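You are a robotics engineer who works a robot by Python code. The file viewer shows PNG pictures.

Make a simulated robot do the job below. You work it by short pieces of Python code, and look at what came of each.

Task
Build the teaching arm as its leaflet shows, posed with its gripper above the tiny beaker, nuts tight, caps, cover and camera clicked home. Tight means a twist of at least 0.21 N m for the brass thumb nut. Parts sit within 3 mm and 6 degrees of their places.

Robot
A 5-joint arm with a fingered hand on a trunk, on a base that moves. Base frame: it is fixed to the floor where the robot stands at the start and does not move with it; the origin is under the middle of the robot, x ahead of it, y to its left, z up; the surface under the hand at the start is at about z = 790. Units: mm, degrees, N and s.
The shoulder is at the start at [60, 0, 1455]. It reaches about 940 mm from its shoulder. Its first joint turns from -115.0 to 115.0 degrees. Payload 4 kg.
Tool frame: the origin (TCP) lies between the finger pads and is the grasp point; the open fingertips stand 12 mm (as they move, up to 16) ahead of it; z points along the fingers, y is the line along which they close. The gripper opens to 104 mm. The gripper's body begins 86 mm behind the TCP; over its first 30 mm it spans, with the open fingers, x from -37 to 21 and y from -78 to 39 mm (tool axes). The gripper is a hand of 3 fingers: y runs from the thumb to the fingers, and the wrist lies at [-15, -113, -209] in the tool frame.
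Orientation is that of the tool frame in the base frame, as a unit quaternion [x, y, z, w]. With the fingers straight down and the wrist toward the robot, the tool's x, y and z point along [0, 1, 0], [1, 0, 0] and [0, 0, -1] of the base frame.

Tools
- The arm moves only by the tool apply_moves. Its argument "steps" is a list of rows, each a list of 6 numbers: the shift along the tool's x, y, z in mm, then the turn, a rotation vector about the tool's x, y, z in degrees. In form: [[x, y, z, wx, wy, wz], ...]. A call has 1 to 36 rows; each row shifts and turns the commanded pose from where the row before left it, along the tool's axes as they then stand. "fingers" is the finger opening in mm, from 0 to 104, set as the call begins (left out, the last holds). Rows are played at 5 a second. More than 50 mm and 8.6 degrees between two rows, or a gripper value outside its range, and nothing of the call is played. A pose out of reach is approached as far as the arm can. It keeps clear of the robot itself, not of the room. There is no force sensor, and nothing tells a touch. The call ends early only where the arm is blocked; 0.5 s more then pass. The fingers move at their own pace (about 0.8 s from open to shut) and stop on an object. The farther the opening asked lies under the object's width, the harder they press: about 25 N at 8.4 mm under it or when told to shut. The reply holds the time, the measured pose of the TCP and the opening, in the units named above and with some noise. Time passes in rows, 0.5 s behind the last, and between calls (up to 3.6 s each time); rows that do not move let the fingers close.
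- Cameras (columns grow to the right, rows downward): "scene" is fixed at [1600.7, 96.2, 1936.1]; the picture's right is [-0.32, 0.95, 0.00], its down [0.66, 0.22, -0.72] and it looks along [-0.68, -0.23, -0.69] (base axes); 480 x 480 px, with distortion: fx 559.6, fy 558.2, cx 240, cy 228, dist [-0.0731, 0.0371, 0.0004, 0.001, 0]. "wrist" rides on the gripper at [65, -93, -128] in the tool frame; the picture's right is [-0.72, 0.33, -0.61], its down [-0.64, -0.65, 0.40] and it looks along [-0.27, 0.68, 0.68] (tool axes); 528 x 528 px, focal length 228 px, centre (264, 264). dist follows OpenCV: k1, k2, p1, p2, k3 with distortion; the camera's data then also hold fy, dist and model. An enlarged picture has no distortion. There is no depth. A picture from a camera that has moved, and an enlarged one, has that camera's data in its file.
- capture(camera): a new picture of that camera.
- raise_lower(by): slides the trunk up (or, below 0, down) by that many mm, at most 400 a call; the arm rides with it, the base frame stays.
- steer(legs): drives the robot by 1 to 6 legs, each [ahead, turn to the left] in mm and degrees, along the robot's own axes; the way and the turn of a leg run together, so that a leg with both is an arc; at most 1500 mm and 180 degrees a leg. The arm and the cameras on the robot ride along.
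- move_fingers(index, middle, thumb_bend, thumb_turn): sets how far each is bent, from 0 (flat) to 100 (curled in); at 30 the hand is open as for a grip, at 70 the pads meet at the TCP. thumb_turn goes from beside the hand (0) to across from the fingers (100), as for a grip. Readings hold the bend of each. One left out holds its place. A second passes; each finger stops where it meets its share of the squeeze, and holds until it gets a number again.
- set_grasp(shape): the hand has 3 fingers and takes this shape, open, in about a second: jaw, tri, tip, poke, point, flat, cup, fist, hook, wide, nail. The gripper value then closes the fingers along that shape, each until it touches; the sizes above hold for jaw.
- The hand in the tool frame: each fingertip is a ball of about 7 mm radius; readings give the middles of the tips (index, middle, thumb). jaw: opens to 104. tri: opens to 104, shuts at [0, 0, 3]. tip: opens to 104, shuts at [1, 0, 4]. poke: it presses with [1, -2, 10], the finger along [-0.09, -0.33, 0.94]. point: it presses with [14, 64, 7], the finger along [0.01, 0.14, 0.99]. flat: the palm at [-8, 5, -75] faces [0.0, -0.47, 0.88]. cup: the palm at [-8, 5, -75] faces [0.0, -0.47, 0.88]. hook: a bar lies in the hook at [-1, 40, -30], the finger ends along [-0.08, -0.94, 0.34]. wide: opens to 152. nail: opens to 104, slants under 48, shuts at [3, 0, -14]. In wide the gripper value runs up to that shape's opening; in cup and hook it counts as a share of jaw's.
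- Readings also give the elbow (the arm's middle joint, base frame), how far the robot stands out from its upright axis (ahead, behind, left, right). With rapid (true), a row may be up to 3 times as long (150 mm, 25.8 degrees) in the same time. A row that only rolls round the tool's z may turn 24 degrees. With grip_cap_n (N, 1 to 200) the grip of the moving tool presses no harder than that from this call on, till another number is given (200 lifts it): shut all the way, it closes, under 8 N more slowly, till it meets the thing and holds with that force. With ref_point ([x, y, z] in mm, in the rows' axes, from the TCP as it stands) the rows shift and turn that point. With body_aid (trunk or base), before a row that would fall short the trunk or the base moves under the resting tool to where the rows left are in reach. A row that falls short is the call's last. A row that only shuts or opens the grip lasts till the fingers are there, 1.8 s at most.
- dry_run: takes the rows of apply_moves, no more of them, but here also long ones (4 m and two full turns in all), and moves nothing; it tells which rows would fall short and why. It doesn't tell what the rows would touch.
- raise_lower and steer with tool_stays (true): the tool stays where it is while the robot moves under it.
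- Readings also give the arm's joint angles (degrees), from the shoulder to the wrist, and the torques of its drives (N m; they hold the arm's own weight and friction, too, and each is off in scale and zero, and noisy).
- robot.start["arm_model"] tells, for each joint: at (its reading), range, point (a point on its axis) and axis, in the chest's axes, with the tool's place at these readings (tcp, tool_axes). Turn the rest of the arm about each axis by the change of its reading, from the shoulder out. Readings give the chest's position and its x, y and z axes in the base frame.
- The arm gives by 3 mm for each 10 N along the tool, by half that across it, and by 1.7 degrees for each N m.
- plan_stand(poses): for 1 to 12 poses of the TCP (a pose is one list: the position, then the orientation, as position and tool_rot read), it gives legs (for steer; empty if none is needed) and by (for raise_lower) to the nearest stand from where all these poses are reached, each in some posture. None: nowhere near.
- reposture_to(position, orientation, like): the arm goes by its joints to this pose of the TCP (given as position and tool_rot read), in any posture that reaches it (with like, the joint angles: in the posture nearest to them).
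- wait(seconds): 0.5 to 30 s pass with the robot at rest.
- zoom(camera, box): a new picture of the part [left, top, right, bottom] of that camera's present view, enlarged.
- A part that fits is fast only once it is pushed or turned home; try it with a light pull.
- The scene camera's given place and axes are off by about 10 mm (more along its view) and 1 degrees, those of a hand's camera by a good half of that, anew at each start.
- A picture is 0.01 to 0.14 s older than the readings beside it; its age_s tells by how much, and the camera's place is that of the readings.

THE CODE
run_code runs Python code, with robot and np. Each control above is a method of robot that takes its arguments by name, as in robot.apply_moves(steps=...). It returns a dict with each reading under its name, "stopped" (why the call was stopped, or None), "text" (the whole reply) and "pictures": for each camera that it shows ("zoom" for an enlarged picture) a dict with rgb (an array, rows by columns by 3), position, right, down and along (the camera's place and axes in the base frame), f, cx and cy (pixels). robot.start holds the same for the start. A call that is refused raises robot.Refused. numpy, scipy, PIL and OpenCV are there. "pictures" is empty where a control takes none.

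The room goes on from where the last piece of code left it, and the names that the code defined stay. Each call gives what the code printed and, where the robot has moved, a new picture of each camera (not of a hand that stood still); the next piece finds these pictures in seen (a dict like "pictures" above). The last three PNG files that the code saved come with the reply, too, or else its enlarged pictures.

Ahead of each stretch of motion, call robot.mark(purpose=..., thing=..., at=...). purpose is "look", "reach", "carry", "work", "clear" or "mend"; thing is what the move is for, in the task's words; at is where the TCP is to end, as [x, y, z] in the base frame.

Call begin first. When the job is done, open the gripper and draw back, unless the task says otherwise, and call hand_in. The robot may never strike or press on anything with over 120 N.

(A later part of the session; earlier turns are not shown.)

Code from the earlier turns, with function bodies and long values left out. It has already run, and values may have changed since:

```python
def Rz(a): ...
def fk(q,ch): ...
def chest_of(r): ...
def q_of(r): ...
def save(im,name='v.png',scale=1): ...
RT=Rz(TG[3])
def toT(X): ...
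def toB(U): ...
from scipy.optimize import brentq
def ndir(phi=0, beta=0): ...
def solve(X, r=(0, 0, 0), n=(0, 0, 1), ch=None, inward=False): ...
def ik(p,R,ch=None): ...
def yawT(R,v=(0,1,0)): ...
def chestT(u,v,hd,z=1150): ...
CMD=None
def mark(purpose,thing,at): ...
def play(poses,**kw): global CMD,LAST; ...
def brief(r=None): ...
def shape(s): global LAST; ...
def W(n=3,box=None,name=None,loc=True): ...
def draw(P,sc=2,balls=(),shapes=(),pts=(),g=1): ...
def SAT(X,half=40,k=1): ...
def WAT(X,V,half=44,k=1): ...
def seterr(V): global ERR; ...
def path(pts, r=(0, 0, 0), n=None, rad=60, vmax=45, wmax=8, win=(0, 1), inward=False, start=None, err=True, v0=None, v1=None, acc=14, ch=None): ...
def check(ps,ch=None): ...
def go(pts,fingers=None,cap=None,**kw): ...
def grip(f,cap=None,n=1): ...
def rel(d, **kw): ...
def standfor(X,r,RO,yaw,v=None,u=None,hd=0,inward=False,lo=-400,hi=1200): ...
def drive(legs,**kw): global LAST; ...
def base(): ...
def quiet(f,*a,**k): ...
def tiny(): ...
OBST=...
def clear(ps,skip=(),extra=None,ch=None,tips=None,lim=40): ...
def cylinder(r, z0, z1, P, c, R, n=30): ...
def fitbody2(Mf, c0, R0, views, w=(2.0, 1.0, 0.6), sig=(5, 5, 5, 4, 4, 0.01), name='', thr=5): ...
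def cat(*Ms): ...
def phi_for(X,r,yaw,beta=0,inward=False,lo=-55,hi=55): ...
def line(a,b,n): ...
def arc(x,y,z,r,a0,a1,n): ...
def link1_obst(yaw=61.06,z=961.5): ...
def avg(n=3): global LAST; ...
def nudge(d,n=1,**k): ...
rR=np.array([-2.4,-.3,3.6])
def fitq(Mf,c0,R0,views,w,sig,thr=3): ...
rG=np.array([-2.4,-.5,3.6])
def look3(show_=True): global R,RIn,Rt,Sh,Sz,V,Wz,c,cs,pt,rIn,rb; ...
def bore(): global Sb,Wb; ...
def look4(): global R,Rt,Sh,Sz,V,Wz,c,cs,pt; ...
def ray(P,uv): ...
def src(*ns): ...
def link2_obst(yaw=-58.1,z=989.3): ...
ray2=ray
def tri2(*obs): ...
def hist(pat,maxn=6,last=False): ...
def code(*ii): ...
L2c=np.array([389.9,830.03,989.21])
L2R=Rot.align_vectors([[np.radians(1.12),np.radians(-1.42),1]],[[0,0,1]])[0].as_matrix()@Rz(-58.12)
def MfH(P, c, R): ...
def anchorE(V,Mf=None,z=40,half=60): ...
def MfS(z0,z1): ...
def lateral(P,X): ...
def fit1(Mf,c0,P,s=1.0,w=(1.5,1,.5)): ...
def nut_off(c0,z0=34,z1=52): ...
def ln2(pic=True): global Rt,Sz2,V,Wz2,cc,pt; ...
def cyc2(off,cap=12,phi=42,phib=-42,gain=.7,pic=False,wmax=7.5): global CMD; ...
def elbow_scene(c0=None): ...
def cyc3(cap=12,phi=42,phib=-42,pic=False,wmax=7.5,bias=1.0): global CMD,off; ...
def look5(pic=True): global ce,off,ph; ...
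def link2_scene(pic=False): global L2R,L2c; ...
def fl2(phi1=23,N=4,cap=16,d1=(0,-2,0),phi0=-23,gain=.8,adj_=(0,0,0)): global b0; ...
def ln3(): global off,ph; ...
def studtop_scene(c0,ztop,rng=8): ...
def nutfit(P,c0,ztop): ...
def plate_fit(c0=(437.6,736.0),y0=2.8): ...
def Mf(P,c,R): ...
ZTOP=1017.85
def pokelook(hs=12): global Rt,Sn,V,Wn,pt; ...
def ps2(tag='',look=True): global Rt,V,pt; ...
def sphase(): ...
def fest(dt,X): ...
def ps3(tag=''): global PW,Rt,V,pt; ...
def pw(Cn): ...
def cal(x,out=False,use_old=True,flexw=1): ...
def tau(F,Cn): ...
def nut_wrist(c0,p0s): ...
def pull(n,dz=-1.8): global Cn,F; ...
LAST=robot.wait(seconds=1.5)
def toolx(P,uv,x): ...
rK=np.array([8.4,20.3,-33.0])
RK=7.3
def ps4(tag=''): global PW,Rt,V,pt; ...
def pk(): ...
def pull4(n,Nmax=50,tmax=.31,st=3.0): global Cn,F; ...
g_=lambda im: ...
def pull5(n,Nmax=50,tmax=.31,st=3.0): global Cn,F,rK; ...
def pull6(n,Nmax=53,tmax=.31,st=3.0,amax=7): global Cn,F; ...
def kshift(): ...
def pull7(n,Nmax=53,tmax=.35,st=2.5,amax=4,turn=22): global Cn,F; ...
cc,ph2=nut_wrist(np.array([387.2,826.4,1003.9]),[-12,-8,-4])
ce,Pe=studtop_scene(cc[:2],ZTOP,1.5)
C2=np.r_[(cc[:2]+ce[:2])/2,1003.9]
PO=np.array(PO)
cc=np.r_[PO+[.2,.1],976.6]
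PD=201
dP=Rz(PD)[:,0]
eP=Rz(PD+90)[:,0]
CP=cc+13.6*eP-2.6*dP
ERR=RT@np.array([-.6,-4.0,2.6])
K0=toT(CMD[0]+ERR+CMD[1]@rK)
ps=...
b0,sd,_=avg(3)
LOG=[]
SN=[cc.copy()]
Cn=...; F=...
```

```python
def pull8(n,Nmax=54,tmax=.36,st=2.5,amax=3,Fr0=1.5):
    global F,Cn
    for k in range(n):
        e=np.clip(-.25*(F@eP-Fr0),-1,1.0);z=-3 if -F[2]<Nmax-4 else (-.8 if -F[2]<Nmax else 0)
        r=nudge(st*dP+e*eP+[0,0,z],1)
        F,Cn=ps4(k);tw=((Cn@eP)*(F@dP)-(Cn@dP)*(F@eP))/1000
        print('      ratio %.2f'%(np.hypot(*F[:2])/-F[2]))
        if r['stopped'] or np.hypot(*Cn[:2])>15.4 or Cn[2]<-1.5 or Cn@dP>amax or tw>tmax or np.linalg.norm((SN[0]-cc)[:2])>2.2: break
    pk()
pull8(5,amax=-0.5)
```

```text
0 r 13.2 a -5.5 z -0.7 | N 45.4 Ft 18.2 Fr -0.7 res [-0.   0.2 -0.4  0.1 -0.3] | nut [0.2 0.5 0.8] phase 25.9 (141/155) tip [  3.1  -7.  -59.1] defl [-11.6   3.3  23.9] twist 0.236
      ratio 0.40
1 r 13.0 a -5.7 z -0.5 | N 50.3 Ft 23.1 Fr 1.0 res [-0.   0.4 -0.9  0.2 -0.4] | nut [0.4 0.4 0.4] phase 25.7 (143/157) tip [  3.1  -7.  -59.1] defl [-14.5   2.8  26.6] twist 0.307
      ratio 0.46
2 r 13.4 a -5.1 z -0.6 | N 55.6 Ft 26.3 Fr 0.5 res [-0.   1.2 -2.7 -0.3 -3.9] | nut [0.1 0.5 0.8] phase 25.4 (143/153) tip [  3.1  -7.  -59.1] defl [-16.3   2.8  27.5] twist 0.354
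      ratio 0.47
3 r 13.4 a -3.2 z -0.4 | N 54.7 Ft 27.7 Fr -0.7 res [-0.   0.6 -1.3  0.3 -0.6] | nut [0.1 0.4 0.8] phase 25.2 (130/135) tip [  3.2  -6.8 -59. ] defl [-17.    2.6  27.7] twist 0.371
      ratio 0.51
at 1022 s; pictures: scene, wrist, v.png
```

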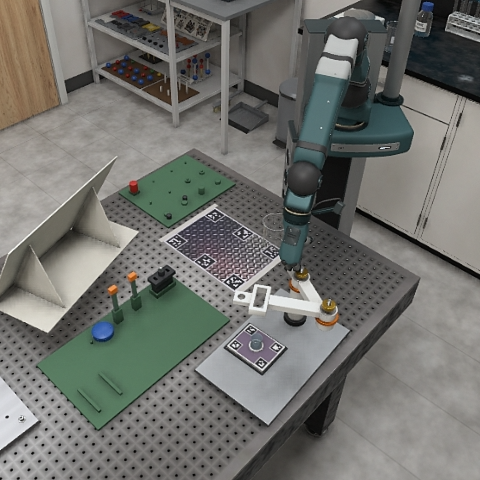

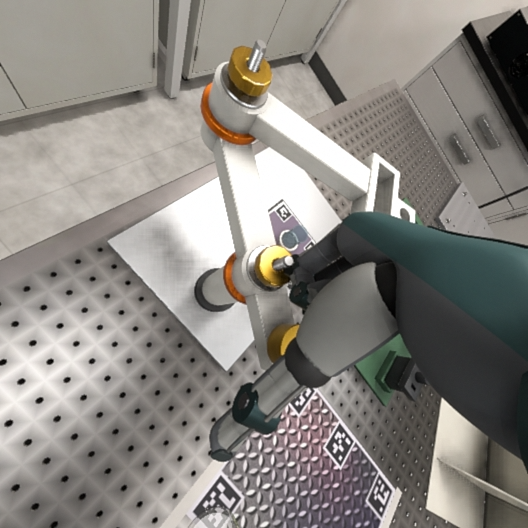

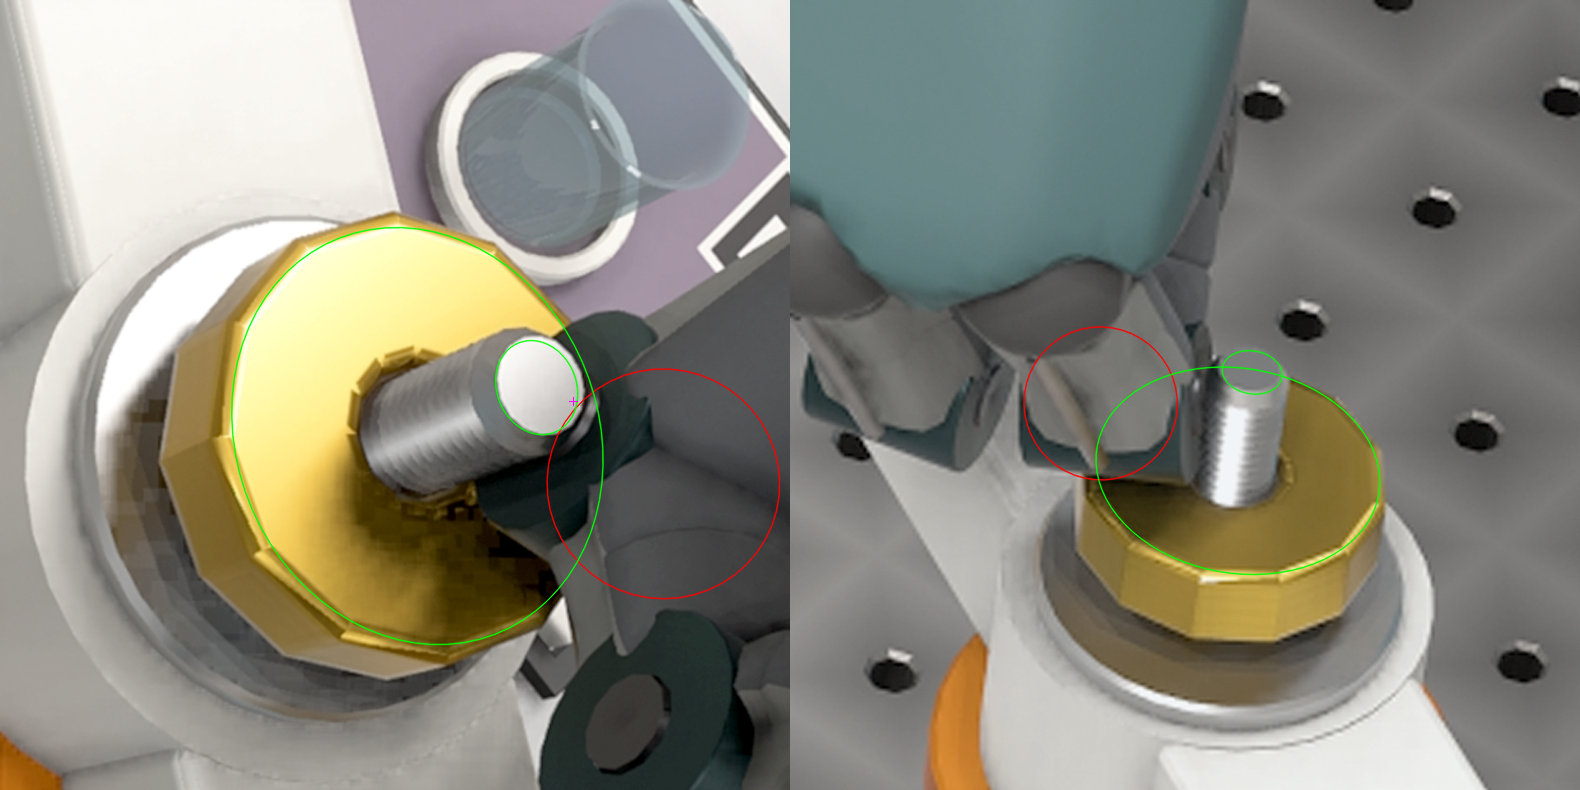

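```python
mark('clear','brass thumb nut',CMD[0]+ERR+RT@(-19*dP+[0,0,70]))
p0,R0=CMD
d1=RT@(-8*dP+[0,0,7]);d2=d1+RT@(-7*dP+[0,0,11]);d3=d2+RT@(-4*dP+1.5*eP+[0,0,14]);d4=d3+RT@(2*eP+[0,0,22]);d5=d4+RT@(2*eP+[0,0,12])
play([CMD]+[(p0+d,R0) for d in(d1,d2,d3,d4,d5)])
V=W();pt,Rt=seterr(V)
cp,Pp=studtop_scene(PO,990.8,1.5);print('nut1',nutfit(Pp,np.r_[cp[:2],976.6],990.8))
cc=C2.copy();ce,Pe=studtop_scene(cc[:2],ZTOP,1.5);print('nut2',nutfit(Pe,np.r_[ce[:2],1003.9],ZTOP))
link2_scene();print('link1 yaw',np.degrees(np.arctan2(*(ce-cp)[1::-1])))
Sx=SAT(toB([492,391,845]),24,2);save(draw(Sx,2,g=.55))
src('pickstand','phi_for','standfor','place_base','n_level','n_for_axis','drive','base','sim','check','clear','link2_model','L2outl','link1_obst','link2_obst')
```

```text
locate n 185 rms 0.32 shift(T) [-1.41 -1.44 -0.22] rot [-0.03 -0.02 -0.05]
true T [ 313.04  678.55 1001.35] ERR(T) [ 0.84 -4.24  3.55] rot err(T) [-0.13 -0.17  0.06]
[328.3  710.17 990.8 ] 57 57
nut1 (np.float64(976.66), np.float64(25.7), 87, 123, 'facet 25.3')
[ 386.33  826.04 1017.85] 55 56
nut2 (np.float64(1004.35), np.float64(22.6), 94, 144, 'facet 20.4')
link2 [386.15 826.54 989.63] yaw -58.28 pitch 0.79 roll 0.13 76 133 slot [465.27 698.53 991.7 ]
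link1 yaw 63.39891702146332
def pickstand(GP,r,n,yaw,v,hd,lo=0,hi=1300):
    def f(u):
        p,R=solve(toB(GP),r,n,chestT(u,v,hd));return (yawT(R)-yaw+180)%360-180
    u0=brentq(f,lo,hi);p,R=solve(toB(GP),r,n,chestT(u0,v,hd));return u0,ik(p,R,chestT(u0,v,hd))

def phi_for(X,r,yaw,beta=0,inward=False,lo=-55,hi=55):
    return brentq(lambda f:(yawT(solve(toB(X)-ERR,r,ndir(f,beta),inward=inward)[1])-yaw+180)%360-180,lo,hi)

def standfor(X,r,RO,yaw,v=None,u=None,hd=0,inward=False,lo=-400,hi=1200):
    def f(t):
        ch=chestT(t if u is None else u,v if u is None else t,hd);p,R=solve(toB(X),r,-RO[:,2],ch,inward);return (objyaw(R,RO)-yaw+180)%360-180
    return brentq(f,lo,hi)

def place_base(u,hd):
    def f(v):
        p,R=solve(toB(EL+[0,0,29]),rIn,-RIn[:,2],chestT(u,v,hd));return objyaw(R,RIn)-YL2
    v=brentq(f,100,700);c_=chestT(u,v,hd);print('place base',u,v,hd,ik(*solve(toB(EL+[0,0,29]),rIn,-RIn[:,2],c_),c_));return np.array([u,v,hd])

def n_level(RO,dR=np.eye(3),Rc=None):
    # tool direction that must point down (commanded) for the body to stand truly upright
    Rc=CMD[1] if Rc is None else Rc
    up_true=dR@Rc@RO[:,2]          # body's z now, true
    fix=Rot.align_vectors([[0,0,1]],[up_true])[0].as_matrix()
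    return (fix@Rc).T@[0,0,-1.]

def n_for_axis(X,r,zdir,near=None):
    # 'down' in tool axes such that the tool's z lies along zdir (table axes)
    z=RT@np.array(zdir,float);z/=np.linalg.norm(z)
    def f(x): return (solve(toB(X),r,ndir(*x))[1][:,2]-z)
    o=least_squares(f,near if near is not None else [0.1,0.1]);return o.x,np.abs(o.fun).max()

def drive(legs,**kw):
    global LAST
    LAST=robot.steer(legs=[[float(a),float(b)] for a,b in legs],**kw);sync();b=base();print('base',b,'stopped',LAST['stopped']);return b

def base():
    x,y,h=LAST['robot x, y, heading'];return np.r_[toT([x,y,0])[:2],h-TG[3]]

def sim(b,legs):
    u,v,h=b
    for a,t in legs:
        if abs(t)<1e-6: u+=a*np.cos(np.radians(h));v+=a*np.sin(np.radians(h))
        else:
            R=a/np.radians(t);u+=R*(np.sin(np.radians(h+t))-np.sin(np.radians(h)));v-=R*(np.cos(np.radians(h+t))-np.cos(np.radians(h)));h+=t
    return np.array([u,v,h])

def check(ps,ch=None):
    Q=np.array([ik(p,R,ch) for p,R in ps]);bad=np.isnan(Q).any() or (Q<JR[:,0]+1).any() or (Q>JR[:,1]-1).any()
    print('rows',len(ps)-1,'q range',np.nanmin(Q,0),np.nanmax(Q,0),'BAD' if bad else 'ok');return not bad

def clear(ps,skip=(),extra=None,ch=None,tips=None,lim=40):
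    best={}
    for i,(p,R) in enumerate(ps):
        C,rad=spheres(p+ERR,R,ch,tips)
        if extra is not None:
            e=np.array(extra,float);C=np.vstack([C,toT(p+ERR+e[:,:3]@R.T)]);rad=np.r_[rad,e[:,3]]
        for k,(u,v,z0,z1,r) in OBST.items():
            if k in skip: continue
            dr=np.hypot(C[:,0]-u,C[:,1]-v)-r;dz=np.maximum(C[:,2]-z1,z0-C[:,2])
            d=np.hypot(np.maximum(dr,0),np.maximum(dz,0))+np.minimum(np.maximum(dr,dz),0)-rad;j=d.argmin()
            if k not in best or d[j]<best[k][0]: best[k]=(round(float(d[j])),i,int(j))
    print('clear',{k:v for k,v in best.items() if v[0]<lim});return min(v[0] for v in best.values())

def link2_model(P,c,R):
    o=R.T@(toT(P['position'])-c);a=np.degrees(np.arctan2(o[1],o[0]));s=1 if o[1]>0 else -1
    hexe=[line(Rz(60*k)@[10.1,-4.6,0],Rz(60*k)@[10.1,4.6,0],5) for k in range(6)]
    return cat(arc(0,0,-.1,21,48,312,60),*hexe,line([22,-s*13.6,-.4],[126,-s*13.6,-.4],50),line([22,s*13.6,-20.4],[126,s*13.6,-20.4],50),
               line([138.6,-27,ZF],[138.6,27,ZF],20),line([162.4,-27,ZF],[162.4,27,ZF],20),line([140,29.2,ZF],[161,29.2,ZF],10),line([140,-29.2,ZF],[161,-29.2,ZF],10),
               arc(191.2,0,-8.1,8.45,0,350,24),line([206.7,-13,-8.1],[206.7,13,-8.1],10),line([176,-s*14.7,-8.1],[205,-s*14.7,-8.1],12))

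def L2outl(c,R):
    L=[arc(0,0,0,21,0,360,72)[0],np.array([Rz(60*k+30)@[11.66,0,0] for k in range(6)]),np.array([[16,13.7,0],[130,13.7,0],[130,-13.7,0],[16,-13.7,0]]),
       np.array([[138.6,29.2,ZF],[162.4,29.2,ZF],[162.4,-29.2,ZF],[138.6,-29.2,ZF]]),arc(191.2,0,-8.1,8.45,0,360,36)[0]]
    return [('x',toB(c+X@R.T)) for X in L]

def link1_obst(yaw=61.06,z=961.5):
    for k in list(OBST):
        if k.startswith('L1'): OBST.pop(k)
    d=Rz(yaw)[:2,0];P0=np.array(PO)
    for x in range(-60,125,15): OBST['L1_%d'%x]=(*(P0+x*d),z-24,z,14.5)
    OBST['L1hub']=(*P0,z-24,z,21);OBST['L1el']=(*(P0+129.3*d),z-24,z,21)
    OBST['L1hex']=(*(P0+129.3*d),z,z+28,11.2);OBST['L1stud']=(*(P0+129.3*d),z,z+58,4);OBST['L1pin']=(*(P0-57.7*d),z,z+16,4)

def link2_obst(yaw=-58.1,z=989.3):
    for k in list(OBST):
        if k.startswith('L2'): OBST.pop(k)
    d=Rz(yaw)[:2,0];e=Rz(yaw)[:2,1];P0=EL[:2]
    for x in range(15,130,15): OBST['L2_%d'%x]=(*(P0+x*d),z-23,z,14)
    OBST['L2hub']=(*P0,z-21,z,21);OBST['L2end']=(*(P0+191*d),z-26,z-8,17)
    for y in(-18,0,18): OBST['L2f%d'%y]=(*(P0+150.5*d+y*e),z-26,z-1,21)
at 1023 s; pictures: scene, wrist, v.png
```

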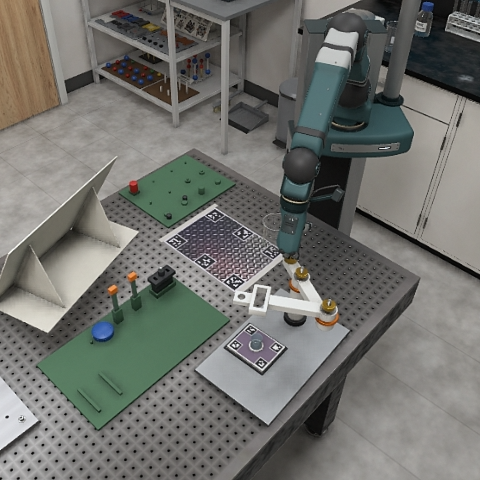

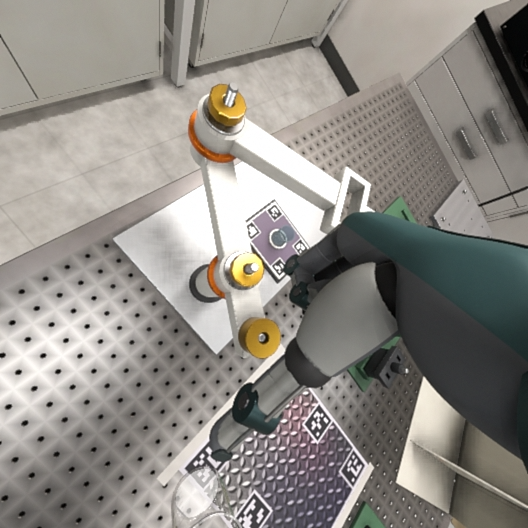

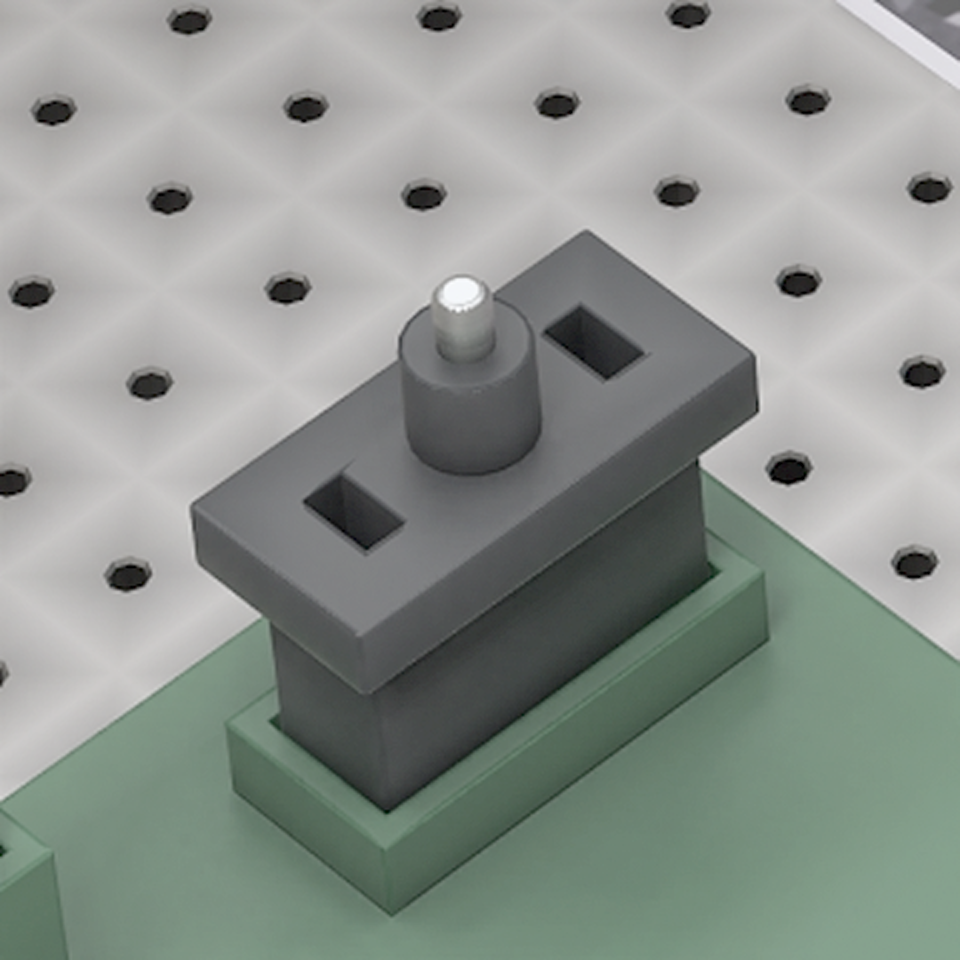

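```python
PO=cp[:2].copy();EL=np.r_[ce[:2],959.8];link1_obst(63.4);link2_obst(-58.3)
def onz(P,uv,z):
    o,d=ray2(P,uv);o=toT(o);d=RT.T@d;return o+d*(z-o[2])/d[2]
def vert(P,uv,xy):
    o,d=ray2(P,uv);o=toT(o);d=RT.T@d;t=((np.array(xy)-o[:2])@d[:2])/(d[:2]@d[:2]);return (o+t*d)[2]
hb=onz(Sx,(391/2,913/2),797);print('holder corner',hb,'top',vert(Sx,(386/2,848/2),hb[:2]))
zh=vert(Sx,(386/2,848/2),hb[:2])
for uv in((226,725),(764,574),(279,728),(388,812),(708,570)): print(uv,onz(Sx,np.array(uv)/2,zh).round(1))
for z in(850,853,856):
    print(z,[onz(Sx,np.array(uv)/2,z).round(1)[:2] for uv in((192,508),(586,230),(754,354),(360,634))])
Wx=WAT(toB([492,391,845]),V,36,2);save(draw(Wx,2,g=.5))
print({k:np.round(v,1) for k,v in OBST.items() if not k.startswith('L')})
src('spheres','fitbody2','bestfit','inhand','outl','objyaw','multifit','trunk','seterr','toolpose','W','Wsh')
```

```text
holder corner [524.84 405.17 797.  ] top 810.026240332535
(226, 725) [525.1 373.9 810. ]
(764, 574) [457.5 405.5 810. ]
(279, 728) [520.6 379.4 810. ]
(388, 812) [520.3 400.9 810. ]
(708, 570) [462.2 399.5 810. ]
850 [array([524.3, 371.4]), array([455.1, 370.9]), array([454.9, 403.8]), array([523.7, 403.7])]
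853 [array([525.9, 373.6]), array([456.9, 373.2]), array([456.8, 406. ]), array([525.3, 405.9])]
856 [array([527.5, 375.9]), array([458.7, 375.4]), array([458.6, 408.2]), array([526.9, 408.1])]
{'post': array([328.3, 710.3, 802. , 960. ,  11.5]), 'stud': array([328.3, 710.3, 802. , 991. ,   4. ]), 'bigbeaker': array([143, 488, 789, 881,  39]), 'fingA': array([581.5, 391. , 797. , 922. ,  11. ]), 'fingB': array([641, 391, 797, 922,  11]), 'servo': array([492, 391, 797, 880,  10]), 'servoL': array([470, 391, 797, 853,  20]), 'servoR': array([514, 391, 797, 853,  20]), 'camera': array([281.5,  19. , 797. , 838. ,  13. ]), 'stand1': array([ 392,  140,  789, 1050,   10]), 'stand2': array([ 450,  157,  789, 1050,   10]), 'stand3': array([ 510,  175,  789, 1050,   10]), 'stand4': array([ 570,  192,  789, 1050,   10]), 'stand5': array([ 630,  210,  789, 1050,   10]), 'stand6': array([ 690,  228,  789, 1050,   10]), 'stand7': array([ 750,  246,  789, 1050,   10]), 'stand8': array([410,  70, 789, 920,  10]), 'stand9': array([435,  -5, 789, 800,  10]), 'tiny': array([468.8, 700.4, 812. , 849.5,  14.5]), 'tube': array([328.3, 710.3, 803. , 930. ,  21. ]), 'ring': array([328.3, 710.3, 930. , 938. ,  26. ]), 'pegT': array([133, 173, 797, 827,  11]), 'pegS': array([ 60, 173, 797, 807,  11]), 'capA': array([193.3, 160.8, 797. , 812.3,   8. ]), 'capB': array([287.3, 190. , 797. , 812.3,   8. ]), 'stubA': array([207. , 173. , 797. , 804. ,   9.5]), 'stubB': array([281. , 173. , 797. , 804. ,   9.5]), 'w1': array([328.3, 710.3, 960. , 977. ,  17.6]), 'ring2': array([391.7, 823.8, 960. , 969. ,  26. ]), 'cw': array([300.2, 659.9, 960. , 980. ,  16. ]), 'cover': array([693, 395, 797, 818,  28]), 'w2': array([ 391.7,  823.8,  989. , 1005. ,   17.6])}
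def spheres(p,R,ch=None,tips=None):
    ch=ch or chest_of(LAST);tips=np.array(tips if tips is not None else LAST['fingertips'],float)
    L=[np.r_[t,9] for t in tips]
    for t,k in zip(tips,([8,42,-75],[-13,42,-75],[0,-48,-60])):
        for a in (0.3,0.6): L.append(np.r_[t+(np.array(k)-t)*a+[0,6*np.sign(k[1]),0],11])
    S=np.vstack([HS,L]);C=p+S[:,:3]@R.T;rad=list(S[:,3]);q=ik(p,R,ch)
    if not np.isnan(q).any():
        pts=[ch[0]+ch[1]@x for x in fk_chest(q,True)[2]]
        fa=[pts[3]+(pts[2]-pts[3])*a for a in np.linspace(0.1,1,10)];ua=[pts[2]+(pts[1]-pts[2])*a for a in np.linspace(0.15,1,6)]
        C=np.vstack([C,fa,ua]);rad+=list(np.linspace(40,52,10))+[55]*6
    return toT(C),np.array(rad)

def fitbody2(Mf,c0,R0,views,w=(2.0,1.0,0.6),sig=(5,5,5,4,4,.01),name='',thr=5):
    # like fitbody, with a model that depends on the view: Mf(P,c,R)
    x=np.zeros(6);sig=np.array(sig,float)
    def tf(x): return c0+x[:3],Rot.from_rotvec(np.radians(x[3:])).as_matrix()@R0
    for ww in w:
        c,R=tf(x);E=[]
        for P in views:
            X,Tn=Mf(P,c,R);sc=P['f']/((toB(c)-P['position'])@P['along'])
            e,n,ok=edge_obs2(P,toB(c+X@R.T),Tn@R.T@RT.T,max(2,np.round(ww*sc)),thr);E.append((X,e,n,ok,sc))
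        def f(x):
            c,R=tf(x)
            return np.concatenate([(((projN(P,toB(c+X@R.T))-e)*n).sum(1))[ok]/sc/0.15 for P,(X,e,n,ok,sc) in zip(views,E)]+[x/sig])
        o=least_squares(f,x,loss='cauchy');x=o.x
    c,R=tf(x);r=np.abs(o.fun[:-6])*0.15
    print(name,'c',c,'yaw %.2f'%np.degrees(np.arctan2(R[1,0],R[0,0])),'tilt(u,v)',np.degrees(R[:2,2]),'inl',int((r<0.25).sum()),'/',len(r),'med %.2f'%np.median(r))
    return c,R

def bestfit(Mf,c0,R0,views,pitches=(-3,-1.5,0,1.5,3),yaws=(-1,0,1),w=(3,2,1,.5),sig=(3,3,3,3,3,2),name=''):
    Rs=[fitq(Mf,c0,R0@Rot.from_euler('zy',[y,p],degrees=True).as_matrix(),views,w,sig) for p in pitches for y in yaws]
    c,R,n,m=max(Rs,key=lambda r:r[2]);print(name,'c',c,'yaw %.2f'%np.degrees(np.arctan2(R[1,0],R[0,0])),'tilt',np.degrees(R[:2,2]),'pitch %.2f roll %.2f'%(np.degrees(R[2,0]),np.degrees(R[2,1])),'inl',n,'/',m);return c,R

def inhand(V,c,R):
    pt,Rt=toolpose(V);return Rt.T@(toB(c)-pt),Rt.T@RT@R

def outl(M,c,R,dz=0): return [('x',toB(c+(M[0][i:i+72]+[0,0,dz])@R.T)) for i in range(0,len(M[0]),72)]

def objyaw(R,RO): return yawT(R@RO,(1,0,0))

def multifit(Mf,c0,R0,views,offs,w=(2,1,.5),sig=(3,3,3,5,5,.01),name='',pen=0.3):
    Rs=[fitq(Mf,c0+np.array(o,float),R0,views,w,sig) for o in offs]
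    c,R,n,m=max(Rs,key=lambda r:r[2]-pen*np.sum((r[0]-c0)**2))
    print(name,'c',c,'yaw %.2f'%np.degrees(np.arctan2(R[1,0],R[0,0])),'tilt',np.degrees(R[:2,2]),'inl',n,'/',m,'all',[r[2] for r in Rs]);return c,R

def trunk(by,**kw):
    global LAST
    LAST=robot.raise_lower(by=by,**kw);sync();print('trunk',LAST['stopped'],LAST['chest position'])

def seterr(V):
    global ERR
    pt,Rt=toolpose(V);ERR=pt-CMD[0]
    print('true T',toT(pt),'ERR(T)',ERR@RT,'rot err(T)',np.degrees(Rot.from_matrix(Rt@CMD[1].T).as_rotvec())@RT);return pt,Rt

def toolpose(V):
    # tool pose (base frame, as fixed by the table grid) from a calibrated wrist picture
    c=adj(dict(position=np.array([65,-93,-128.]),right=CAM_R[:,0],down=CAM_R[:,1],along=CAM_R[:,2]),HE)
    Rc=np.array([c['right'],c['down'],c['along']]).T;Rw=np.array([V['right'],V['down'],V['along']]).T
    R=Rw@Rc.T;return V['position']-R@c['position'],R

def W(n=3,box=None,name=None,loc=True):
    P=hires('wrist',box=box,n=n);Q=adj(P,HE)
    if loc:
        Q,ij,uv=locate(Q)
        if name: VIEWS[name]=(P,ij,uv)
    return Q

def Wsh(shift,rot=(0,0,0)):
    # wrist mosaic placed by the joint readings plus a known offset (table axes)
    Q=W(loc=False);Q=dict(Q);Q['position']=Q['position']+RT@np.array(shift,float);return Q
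at 1023 s; pictures: v.png
```

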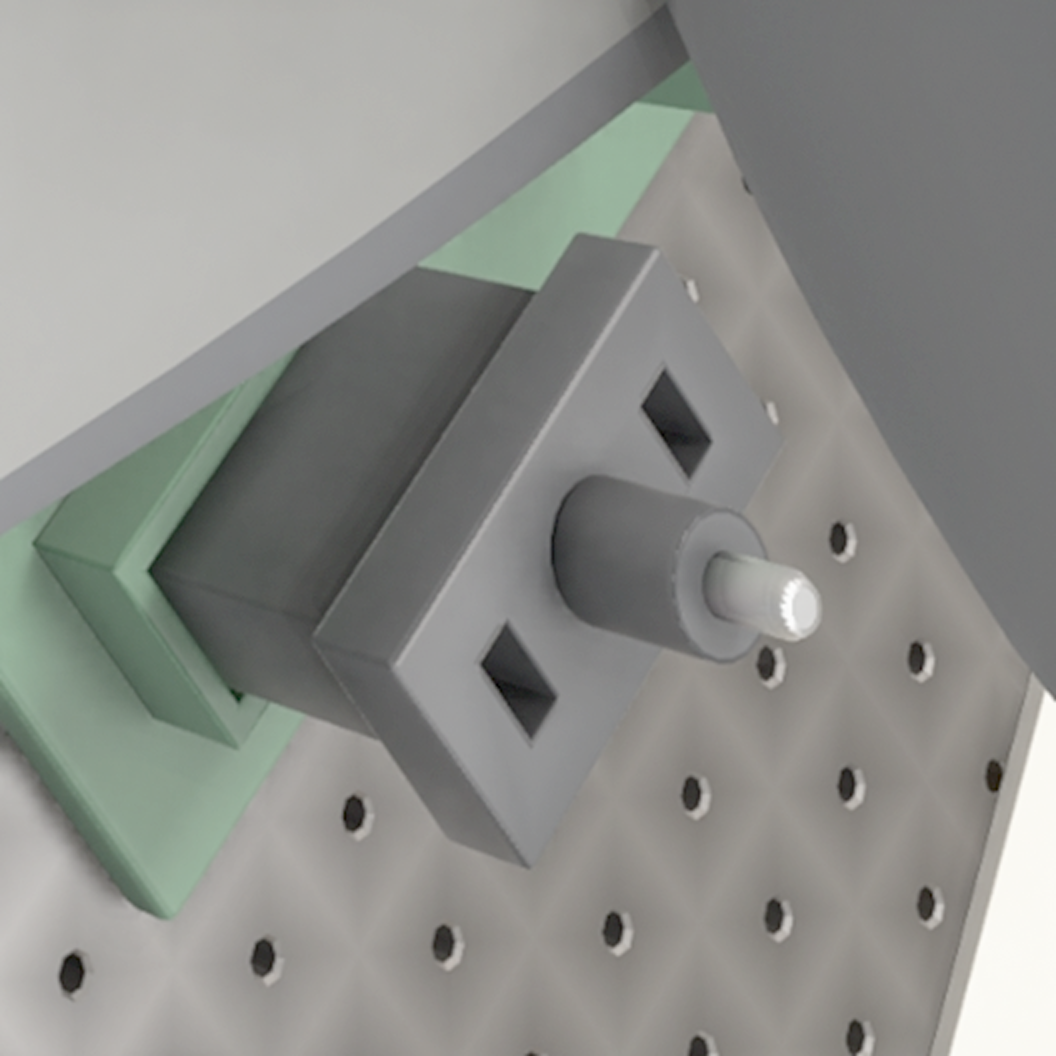

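```python
def T2(a,b): 
    X,e=tri2((Sx,np.array(a)/2),(Wx,np.array(b)/2));return X.round(2),e
print('flange top +u+v',T2((360,634),(657,248)))
print('flange top -u+v',T2((754,354),(396,666)))
print('flange top -u-v',T2((586,230),(530,868)))
print('flange top +u-v',T2((192,508),(782,435)))
print('flange bot -u+v',T2((759,411),(314,637)))
print('flange bot +u+v',T2((368,693),(580,233)))
print('stud top',T2((461,293),(800,606)))
print('holder top -u+v',T2((764,574),(114,571)),'bottom',T2((769,640),(34,545)))
print('slot -u corners',T2((644,349),(480,665)),T2((606,380),(508,622)),T2((582,303),(531,742)),T2((543,333),(557,697)))
print('slot +u corners',T2((404,521),(641,407)),T2((366,551),(664,367)),T2((343,475),(690,478)),T2((304,504),(712,438)))
print('body edge -u+v low',T2((708,570),(152,570)))
tiny()
```

```text
flange top +u+v (array([526.14, 407.12, 854.34]), [0.22, 0.22])
flange top -u+v (array([457.74, 407.18, 854.64]), [0.01, 0.01])
flange top -u-v (array([457.62, 374.16, 854.15]), [0.11, 0.11])
flange top +u-v (array([526.65, 374.79, 854.18]), [0.2, 0.2])
flange bot -u+v (array([457.69, 407.36, 843.48]), [0.18, 0.18])
flange bot +u+v (array([526.19, 407.35, 843.52]), [0.04, 0.04])
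stud top (array([492.  , 390.66, 880.07]), [0.12, 0.12])
holder top -u+v (array([458.29, 406.42, 811.51]), [0.11, 0.11]) bottom (array([458.19, 406.32, 798.04]), [0.07, 0.07])
slot -u corners (array([467.57, 396.76, 854.98]), [0.34, 0.34]) (array([474.5 , 396.82, 854.8 ]), [0.05, 0.05]) (array([467.47, 384.41, 854.87]), [0.2, 0.2]) (array([474.46, 384.43, 854.6 ]), [0.09, 0.09])
slot +u corners (array([509.52, 396.77, 854.84]), [0.18, 0.18]) (array([516.22, 396.92, 854.64]), [0.09, 0.09]) (array([509.64, 384.91, 854.98]), [0.05, 0.05]) (array([516.34, 384.89, 854.69]), [0.04, 0.04])
body edge -u+v low (array([463.21, 400.98, 811.45]), [0.36, 0.36])
at 1023 s; pictures: none.png
```

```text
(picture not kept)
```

```python
SV=dict(fl=34.4,fw=16.4,ft=11.1,bl=28.7,bw=11.2,bh=45.5)
def rect_edges(hl,hw,z,n=(24,12),sides=(0,1,2,3),m=1.5):
    L=[line([-hl+m,hw,z],[hl-m,hw,z],n[0]),line([-hl+m,-hw,z],[hl-m,-hw,z],n[0]),line([hl,-hw+m,z],[hl,hw-m,z],n[1]),line([-hl,-hw+m,z],[-hl,hw-m,z],n[1])]
    return [L[i] for i in sides]
def servo_model(P,c,R,zlow=-30,bottom=False,s=SV):
    # origin: middle of the flange's top; x along the flange
    o=R.T@(toT(P['position'])-c);sx=np.sign(o[0]);sy=np.sign(o[1]);near=[0 if sy>0 else 1,2 if sx>0 else 3]
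    E=rect_edges(s['fl'],s['fw'],0)+rect_edges(s['fl'],s['fw'],-s['ft'],sides=near)
    for x in(-21,21):
        E+=[(X+[x,0,0],T) for X,T in rect_edges(3.45,6.15,0,n=(3,6),m=1)]
    E+=[cylinder(8.5,2,13,P,c,R,8),cylinder(3.8,16,23,P,c,R,6),arc(0,0,25.5,2.7,0,340,14)]
    el=np.arctan2(o[2],np.hypot(o[0],o[1]));z1=-s['ft']-8*np.tan(el)-1
    if z1>zlow+3:
        for a,b in((sx,sy),(sx,-sy),(-sx,sy)): E.append(line([a*s['bl'],b*s['bw'],zlow],[a*s['bl'],b*s['bw'],z1],12))
    if bottom: E+=rect_edges(s['bl'],s['bw'],-s['ft']-s['bh'],sides=near)
    return cat(*E)
def SVoutl(c,R,s=SV):
    Rr=lambda a,b,z:np.array([[a,b,z],[-a,b,z],[-a,-b,z],[a,-b,z]])
    return [('x',toB(c+X@R.T)) for X in(Rr(s['fl'],s['fw'],0),Rr(s['bl'],s['bw'],-s['ft']-s['bh']),arc(0,0,25.5,2.7,0,360,24)[0])]
svc,svR=fitbody2(lambda P,c,R:servo_model(P,c,R,-41),np.array([492,390.7,854.6]),np.eye(3),[Sx,Wx],sig=(2,2,2,2,2,2),thr=2)
for bw in(10.6,11,11.4,11.8):
    for bl in(28.2,28.6,29):
        s=dict(SV,bw=bw,bl=bl);print(bw,bl,fitq(lambda P,c,R:servo_model(P,c,R,-41,s=s),svc,svR,[Sx,Wx],(.6,),(.01,)*6,thr=2)[2:],end=' | ')
print();print(rR,rG)
GP=svc+[0,0,-4.5]
f0=phi_for(GP,rG,0.0);p,R=solve(toB(GP)-ERR,rG,ndir(f0,0));print('phi',f0,ik(p,R))
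RO=R.T@RT@svR;SL=L2c+L2R@[150.5,0,0]
for u,hd in((-250,90),(-245,90),(-250,60),(-250,-45)):
    v=standfor(SL+[0,0,6],rG,RO,31.7,u=u,hd=hd,lo=150,hi=600)
    for zc in(1150,):
        c_=chestT(u,v,hd);print(u,hd,'v',v,[ik(*solve(toB(SL+[0,0,dz]),rG,-RO[:,2],c_),c_).round(0) for dz in(5,60,80)])
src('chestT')
save(np.hstack([draw(Sx,1.6,(),SVoutl(svc,svR),g=.55)[:760],draw(Wx,1.5,(),SVoutl(svc,svR),g=.5)[:760]]))
```

```text
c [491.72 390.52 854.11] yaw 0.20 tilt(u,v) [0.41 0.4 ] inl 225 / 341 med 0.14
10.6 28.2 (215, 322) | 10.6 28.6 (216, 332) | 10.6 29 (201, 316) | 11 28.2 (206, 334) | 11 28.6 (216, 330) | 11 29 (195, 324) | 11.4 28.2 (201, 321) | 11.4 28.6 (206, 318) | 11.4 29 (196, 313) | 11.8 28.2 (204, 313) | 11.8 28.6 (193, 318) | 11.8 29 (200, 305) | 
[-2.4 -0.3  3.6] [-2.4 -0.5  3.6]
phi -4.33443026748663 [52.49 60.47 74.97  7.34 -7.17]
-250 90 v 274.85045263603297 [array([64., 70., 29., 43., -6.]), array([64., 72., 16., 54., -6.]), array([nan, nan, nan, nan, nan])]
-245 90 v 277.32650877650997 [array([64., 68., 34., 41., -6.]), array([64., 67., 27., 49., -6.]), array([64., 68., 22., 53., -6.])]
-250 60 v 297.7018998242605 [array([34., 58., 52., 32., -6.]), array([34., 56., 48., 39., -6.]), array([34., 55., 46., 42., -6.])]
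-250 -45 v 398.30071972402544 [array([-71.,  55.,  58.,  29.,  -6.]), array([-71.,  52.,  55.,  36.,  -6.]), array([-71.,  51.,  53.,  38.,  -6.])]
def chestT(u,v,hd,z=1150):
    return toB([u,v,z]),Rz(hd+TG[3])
at 1023 s; pictures: v.png
```

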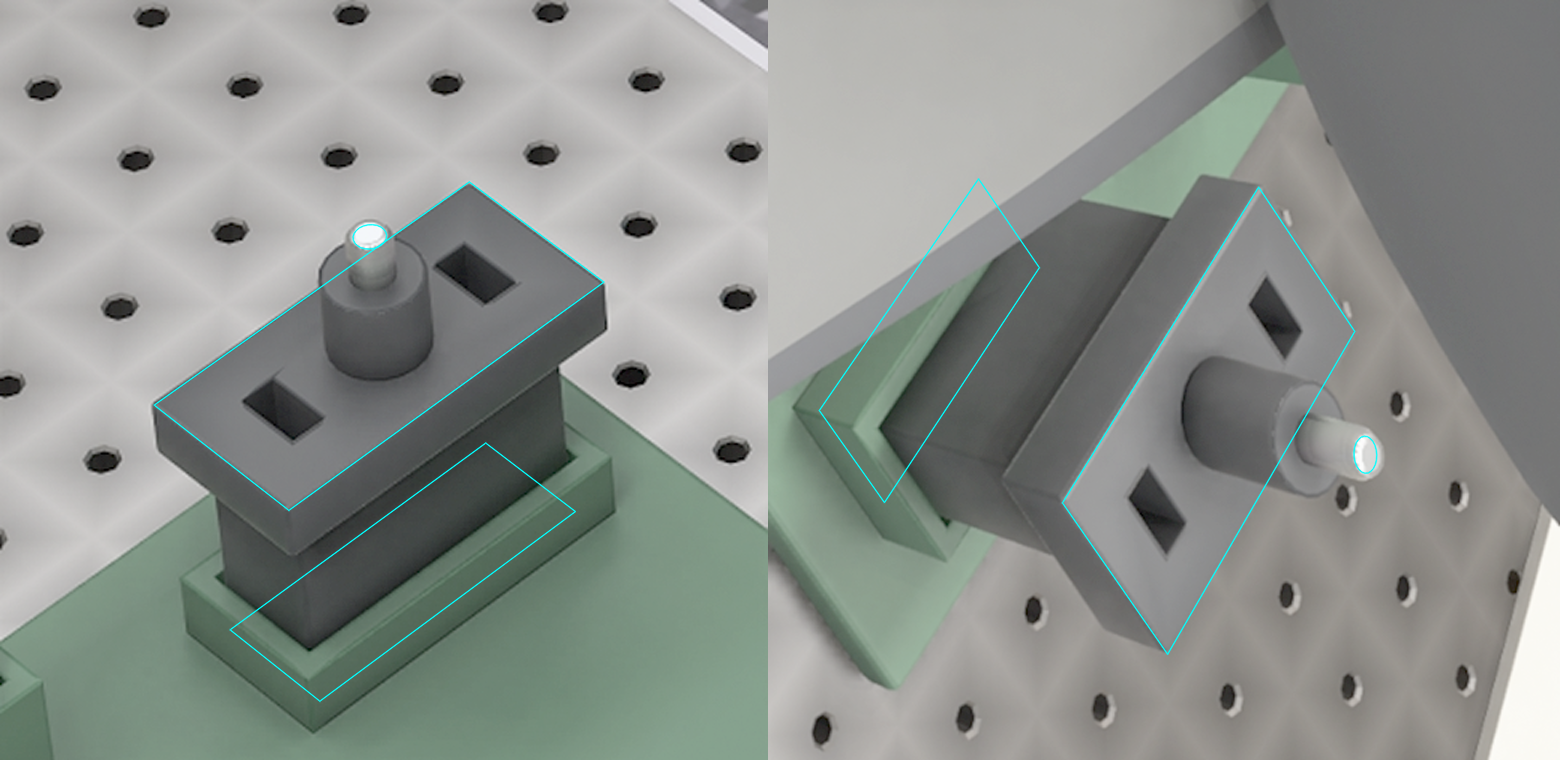

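```python
def pickplan(GP,r,yaw,c_,beta=0):
    f=brentq(lambda f:(yawT(solve(toB(GP),r,ndir(f,beta),c_)[1])-yaw+180)%360-180,-40,40);p,R=solve(toB(GP),r,ndir(f,beta),c_);return f,p,R
for vb in(450,470,490):
    c_=chestT(-250,vb,90);f,p,R=pickplan(GP,rG,0.2,c_);RO=R.T@RT@Rz(.2)
    v=standfor(SL+[0,0,6],rG,RO,31.7,u=-250,hd=90,lo=150,hi=600);c2=chestT(-250,v,90)
    print(vb,'phi %.1f'%f,ik(p,R,c_).round(0),'place v %.0f'%v,[ik(*solve(toB(SL+[0,0,dz]),rG,-RO[:,2],c2),c2).round(0) for dz in(5,60,85)])
b=base();print(b);q=q_of(LAST)
OBST['ring2']=(*EL[:2],960,969,26);OBST['w2']=(*EL[:2],989,1005,17.6)
m=99
for h in np.linspace(b[2],90,15):
    c_=chestT(b[0],b[1],h,chest_of(LAST)[0][2]);p,R=fk(q,c_);m=min(m,quiet(lambda:clear([(p,R)],ch=c_)))
print('min clearance in the turn',m)
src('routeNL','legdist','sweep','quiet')
tiny()
```

```text
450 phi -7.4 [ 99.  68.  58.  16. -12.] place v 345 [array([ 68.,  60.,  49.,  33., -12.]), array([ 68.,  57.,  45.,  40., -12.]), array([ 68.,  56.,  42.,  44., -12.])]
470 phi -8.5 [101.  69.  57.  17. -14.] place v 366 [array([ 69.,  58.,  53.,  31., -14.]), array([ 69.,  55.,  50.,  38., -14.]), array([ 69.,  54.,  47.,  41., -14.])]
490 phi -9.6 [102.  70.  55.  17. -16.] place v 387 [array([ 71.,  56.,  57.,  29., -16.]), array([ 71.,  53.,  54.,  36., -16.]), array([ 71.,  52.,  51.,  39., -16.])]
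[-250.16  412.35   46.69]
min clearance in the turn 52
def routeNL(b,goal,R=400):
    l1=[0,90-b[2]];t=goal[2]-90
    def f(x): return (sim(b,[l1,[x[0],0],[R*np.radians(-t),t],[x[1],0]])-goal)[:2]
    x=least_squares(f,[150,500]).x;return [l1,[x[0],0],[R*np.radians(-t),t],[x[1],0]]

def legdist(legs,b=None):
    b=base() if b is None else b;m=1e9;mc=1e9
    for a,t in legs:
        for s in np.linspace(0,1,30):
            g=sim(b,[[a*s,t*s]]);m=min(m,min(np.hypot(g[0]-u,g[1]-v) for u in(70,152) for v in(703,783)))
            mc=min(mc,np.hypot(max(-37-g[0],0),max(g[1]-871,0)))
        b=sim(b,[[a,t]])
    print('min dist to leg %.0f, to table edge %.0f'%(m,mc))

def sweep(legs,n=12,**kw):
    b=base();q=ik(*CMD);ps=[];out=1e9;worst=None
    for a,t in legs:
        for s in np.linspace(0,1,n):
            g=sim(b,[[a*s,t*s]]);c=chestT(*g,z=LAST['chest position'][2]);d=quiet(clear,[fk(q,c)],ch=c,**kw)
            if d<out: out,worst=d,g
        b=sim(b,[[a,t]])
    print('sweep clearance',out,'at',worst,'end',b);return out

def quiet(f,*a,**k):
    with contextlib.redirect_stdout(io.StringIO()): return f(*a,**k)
at 1023 s; pictures: none.png
```

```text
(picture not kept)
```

```python
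mark('reach','servo',toB(GP))
b=drive([[0,90-b[2]],[48,0]])
print(toT(CMD[0]))
shape('jaw');brief()
f0=phi_for(GP,rG,0.2);print('phi',f0)
ps=path([[250,660,1050],[455,420,960],GP+[0,0,48]],r=rG,n=ndir(f0,0),win=(0,.85),rad=120,v1=4);check(ps);clear(ps,tips=[[6,50,4],[-11,50,4],[0,-51,3]])
tiny()
```

```text
base [-252.94  459.31   90.99] stopped None
[ -31.89 1044.47  999.1 ]
t 1027 T [ -32.55 1044.73 1000.7 ] gap 91.8 q [25.4 35.5 88.7 41.5  6.7] yawT 59.6 tips [[7.0, 55.7, 4.3], [-11.3, 50.4, 4.2], [0.7, -60.8, 1.2]] bend [33.0, 37.0, 34.0, 99.0]
   meas-cmd (T) [-0.66  0.26  1.6 ] rot [0. 0. 0.] tq [ -0.16 -26.81  -5.53  -0.37   0.03]
phi -7.6957688766243315
rows 24 q range [ 25.53  16.4   59.14  11.82 -12.66] [100.71  63.76 113.69  41.5    7.  ] ok
clear {'fingA': (14, 24, 15), 'servo': (35, 24, 10), 'servoL': (37, 24, 12), 'servoR': (35, 24, 10)}
at 1027 s; pictures: scene, wrist, none.png
```

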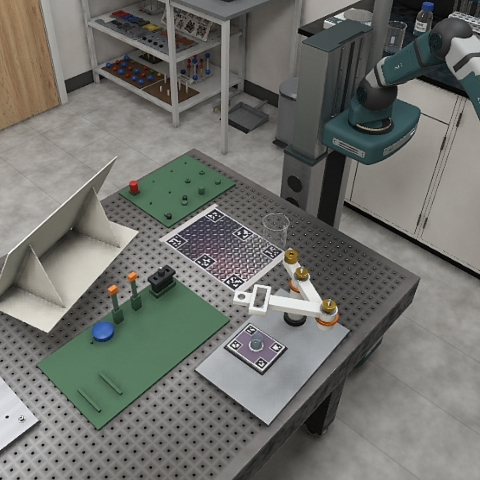

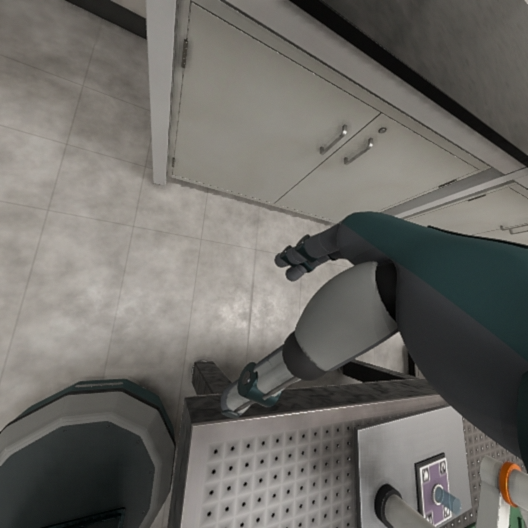

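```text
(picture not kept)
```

```python
ERR=RT@np.array([-1.5,-3.,1.5])
ps=path([[250,660,1050],[455,420,960],GP+[0,0,42]],r=rG,n=ndir(f0,0),win=(0,.85),rad=120,v1=4)
play(ps,fingers=84);brief()
V=W();pt,Rt=seterr(V);print('true yaw',yawT(Rt))
Wx=WAT(toB(svc+[0,0,-10]),V,80,2)
c_,R_=fitbody2(lambda P,c,R:servo_model(P,c,R,-41),svc,svR,[Sx,Wx],sig=(2,2,2,2,2,2),thr=2)
save(draw(Wx,2,[(pt+Rt@np.array(t),7) for t in LAST['fingertips']],SVoutl(c_,R_),g=.5))
```

```text
t 1032 T [493.28 394.89 894.5 ] gap 82.1 q [100.8  64.3  58.4  19.9 -12.8] yawT 0.2 tips [[5.9, 49.0, 4.7], [-11.1, 49.2, 4.6], [0.8, -49.4, 2.9]] bend [38.0, 38.0, 39.0, 98.0]
   meas-cmd (T) [-0.43 -1.49  1.15] rot [0.03 0.25 0.11] tq [ -0.11 -33.56  -5.93  -0.6   -0.04]
locate n 100 rms 0.35 shift(T) [-2.53 -0.34 -0.18] rot [ 0.    0.04 -0.07]
true T [491.23 395.11 894.83] ERR(T) [-2.48 -1.27  1.48] rot err(T) [0.02 0.2  0.09]
true yaw 0.22849324022831743
 c [491.97 391.06 854.55] yaw 0.10 tilt(u,v) [ 0.18 -0.39] inl 249 / 335 med 0.15
at 1032 s; pictures: scene, wrist, v.png
```

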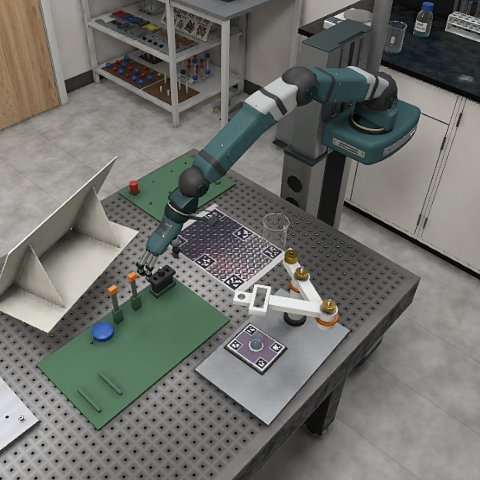

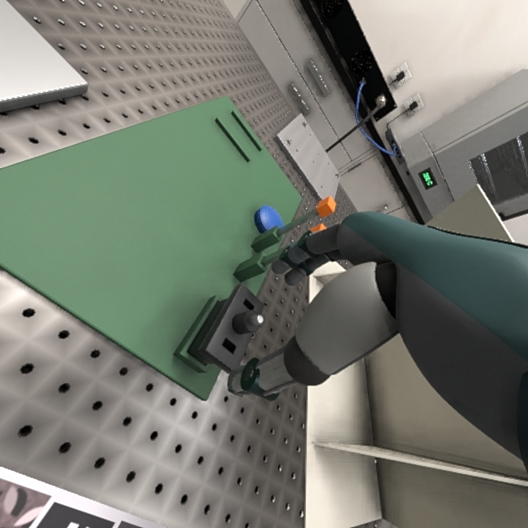

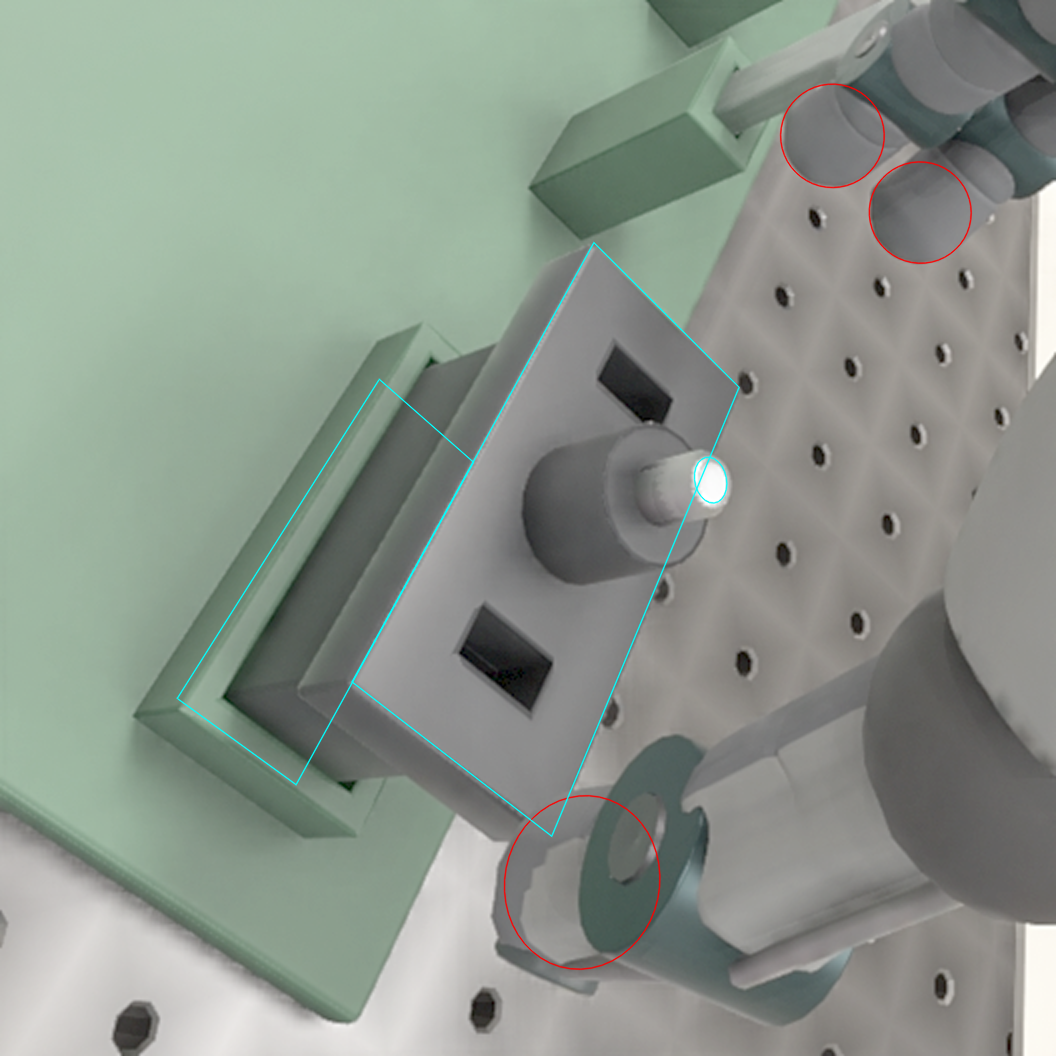

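```python
svc=np.array([491.9,390.9,854.5]);GP=svc+[0,0,-4.6]
go([GP],r=rG,vmax=16,v1=3)
V=W();pt,Rt=seterr(V);g=toT(pt+Rt@rG);print('grip point off',g-GP)
if np.abs(g-GP).max()>1.3: rel(GP-g,vmax=4)
grip(50,12,3);LAST=robot.wait(seconds=1);brief()
V=W();pt,Rt=seterr(V);Wx=WAT(toB(svc+[0,0,-10]),V,80,2);Sx2=SAT(toB([492,391,845]),26,2)
c_,R_=fitbody2(lambda P,c,R:servo_model(P,c,R,-41),svc,svR,[Sx2,Wx],sig=(2,2,2,2,2,2),thr=2)
save(np.hstack([draw(Wx,1.5,[(pt+Rt@np.array(t),7) for t in LAST['fingertips']],SVoutl(c_,R_),g=.5)[:790,:790],draw(Sx2,1.65,(),SVoutl(c_,R_),g=.55)[:790,:790]]))
```

```text
locate n 63 rms 0.45 shift(T) [-2.24 -0.98 -0.19] rot [ 0.06  0.01 -0.09]
true T [493.41 393.45 853.81] ERR(T) [-1.46 -1.58  2.14] rot err(T) [-0.04  0.14  0.17]
grip point off [ 1.02 -0.31  0.66]
t 1036 T [495.46 393.87 853.1 ] gap 64.3 q [100.9  69.3  55.7  17.5 -12.8] yawT -0.0 tips [[5.9, 38.5, 4.2], [-11.2, 40.3, 4.0], [-0.4, -40.3, 2.9]] bend [45.0, 45.0, 46.0, 99.0]
   meas-cmd (T) [ 0.59 -1.16  1.44] rot [ 0.03  0.23 -0.05] tq [ -0.29 -33.9   -5.92  -0.65   0.03]
locate n 63 rms 0.59 shift(T) [-2.23 -0.88 -0.38] rot [ 0.05 -0.01 -0.08]
true T [493.1  393.52 853.71] ERR(T) [-1.78 -1.51  2.05] rot err(T) [-0.03  0.13  0.15]
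 c [493.34 391.07 854.9 ] yaw 0.49 tilt(u,v) [ 0.83 -0.48] inl 202 / 325 med 0.17
at 1036 s; pictures: scene, wrist, v.png
```

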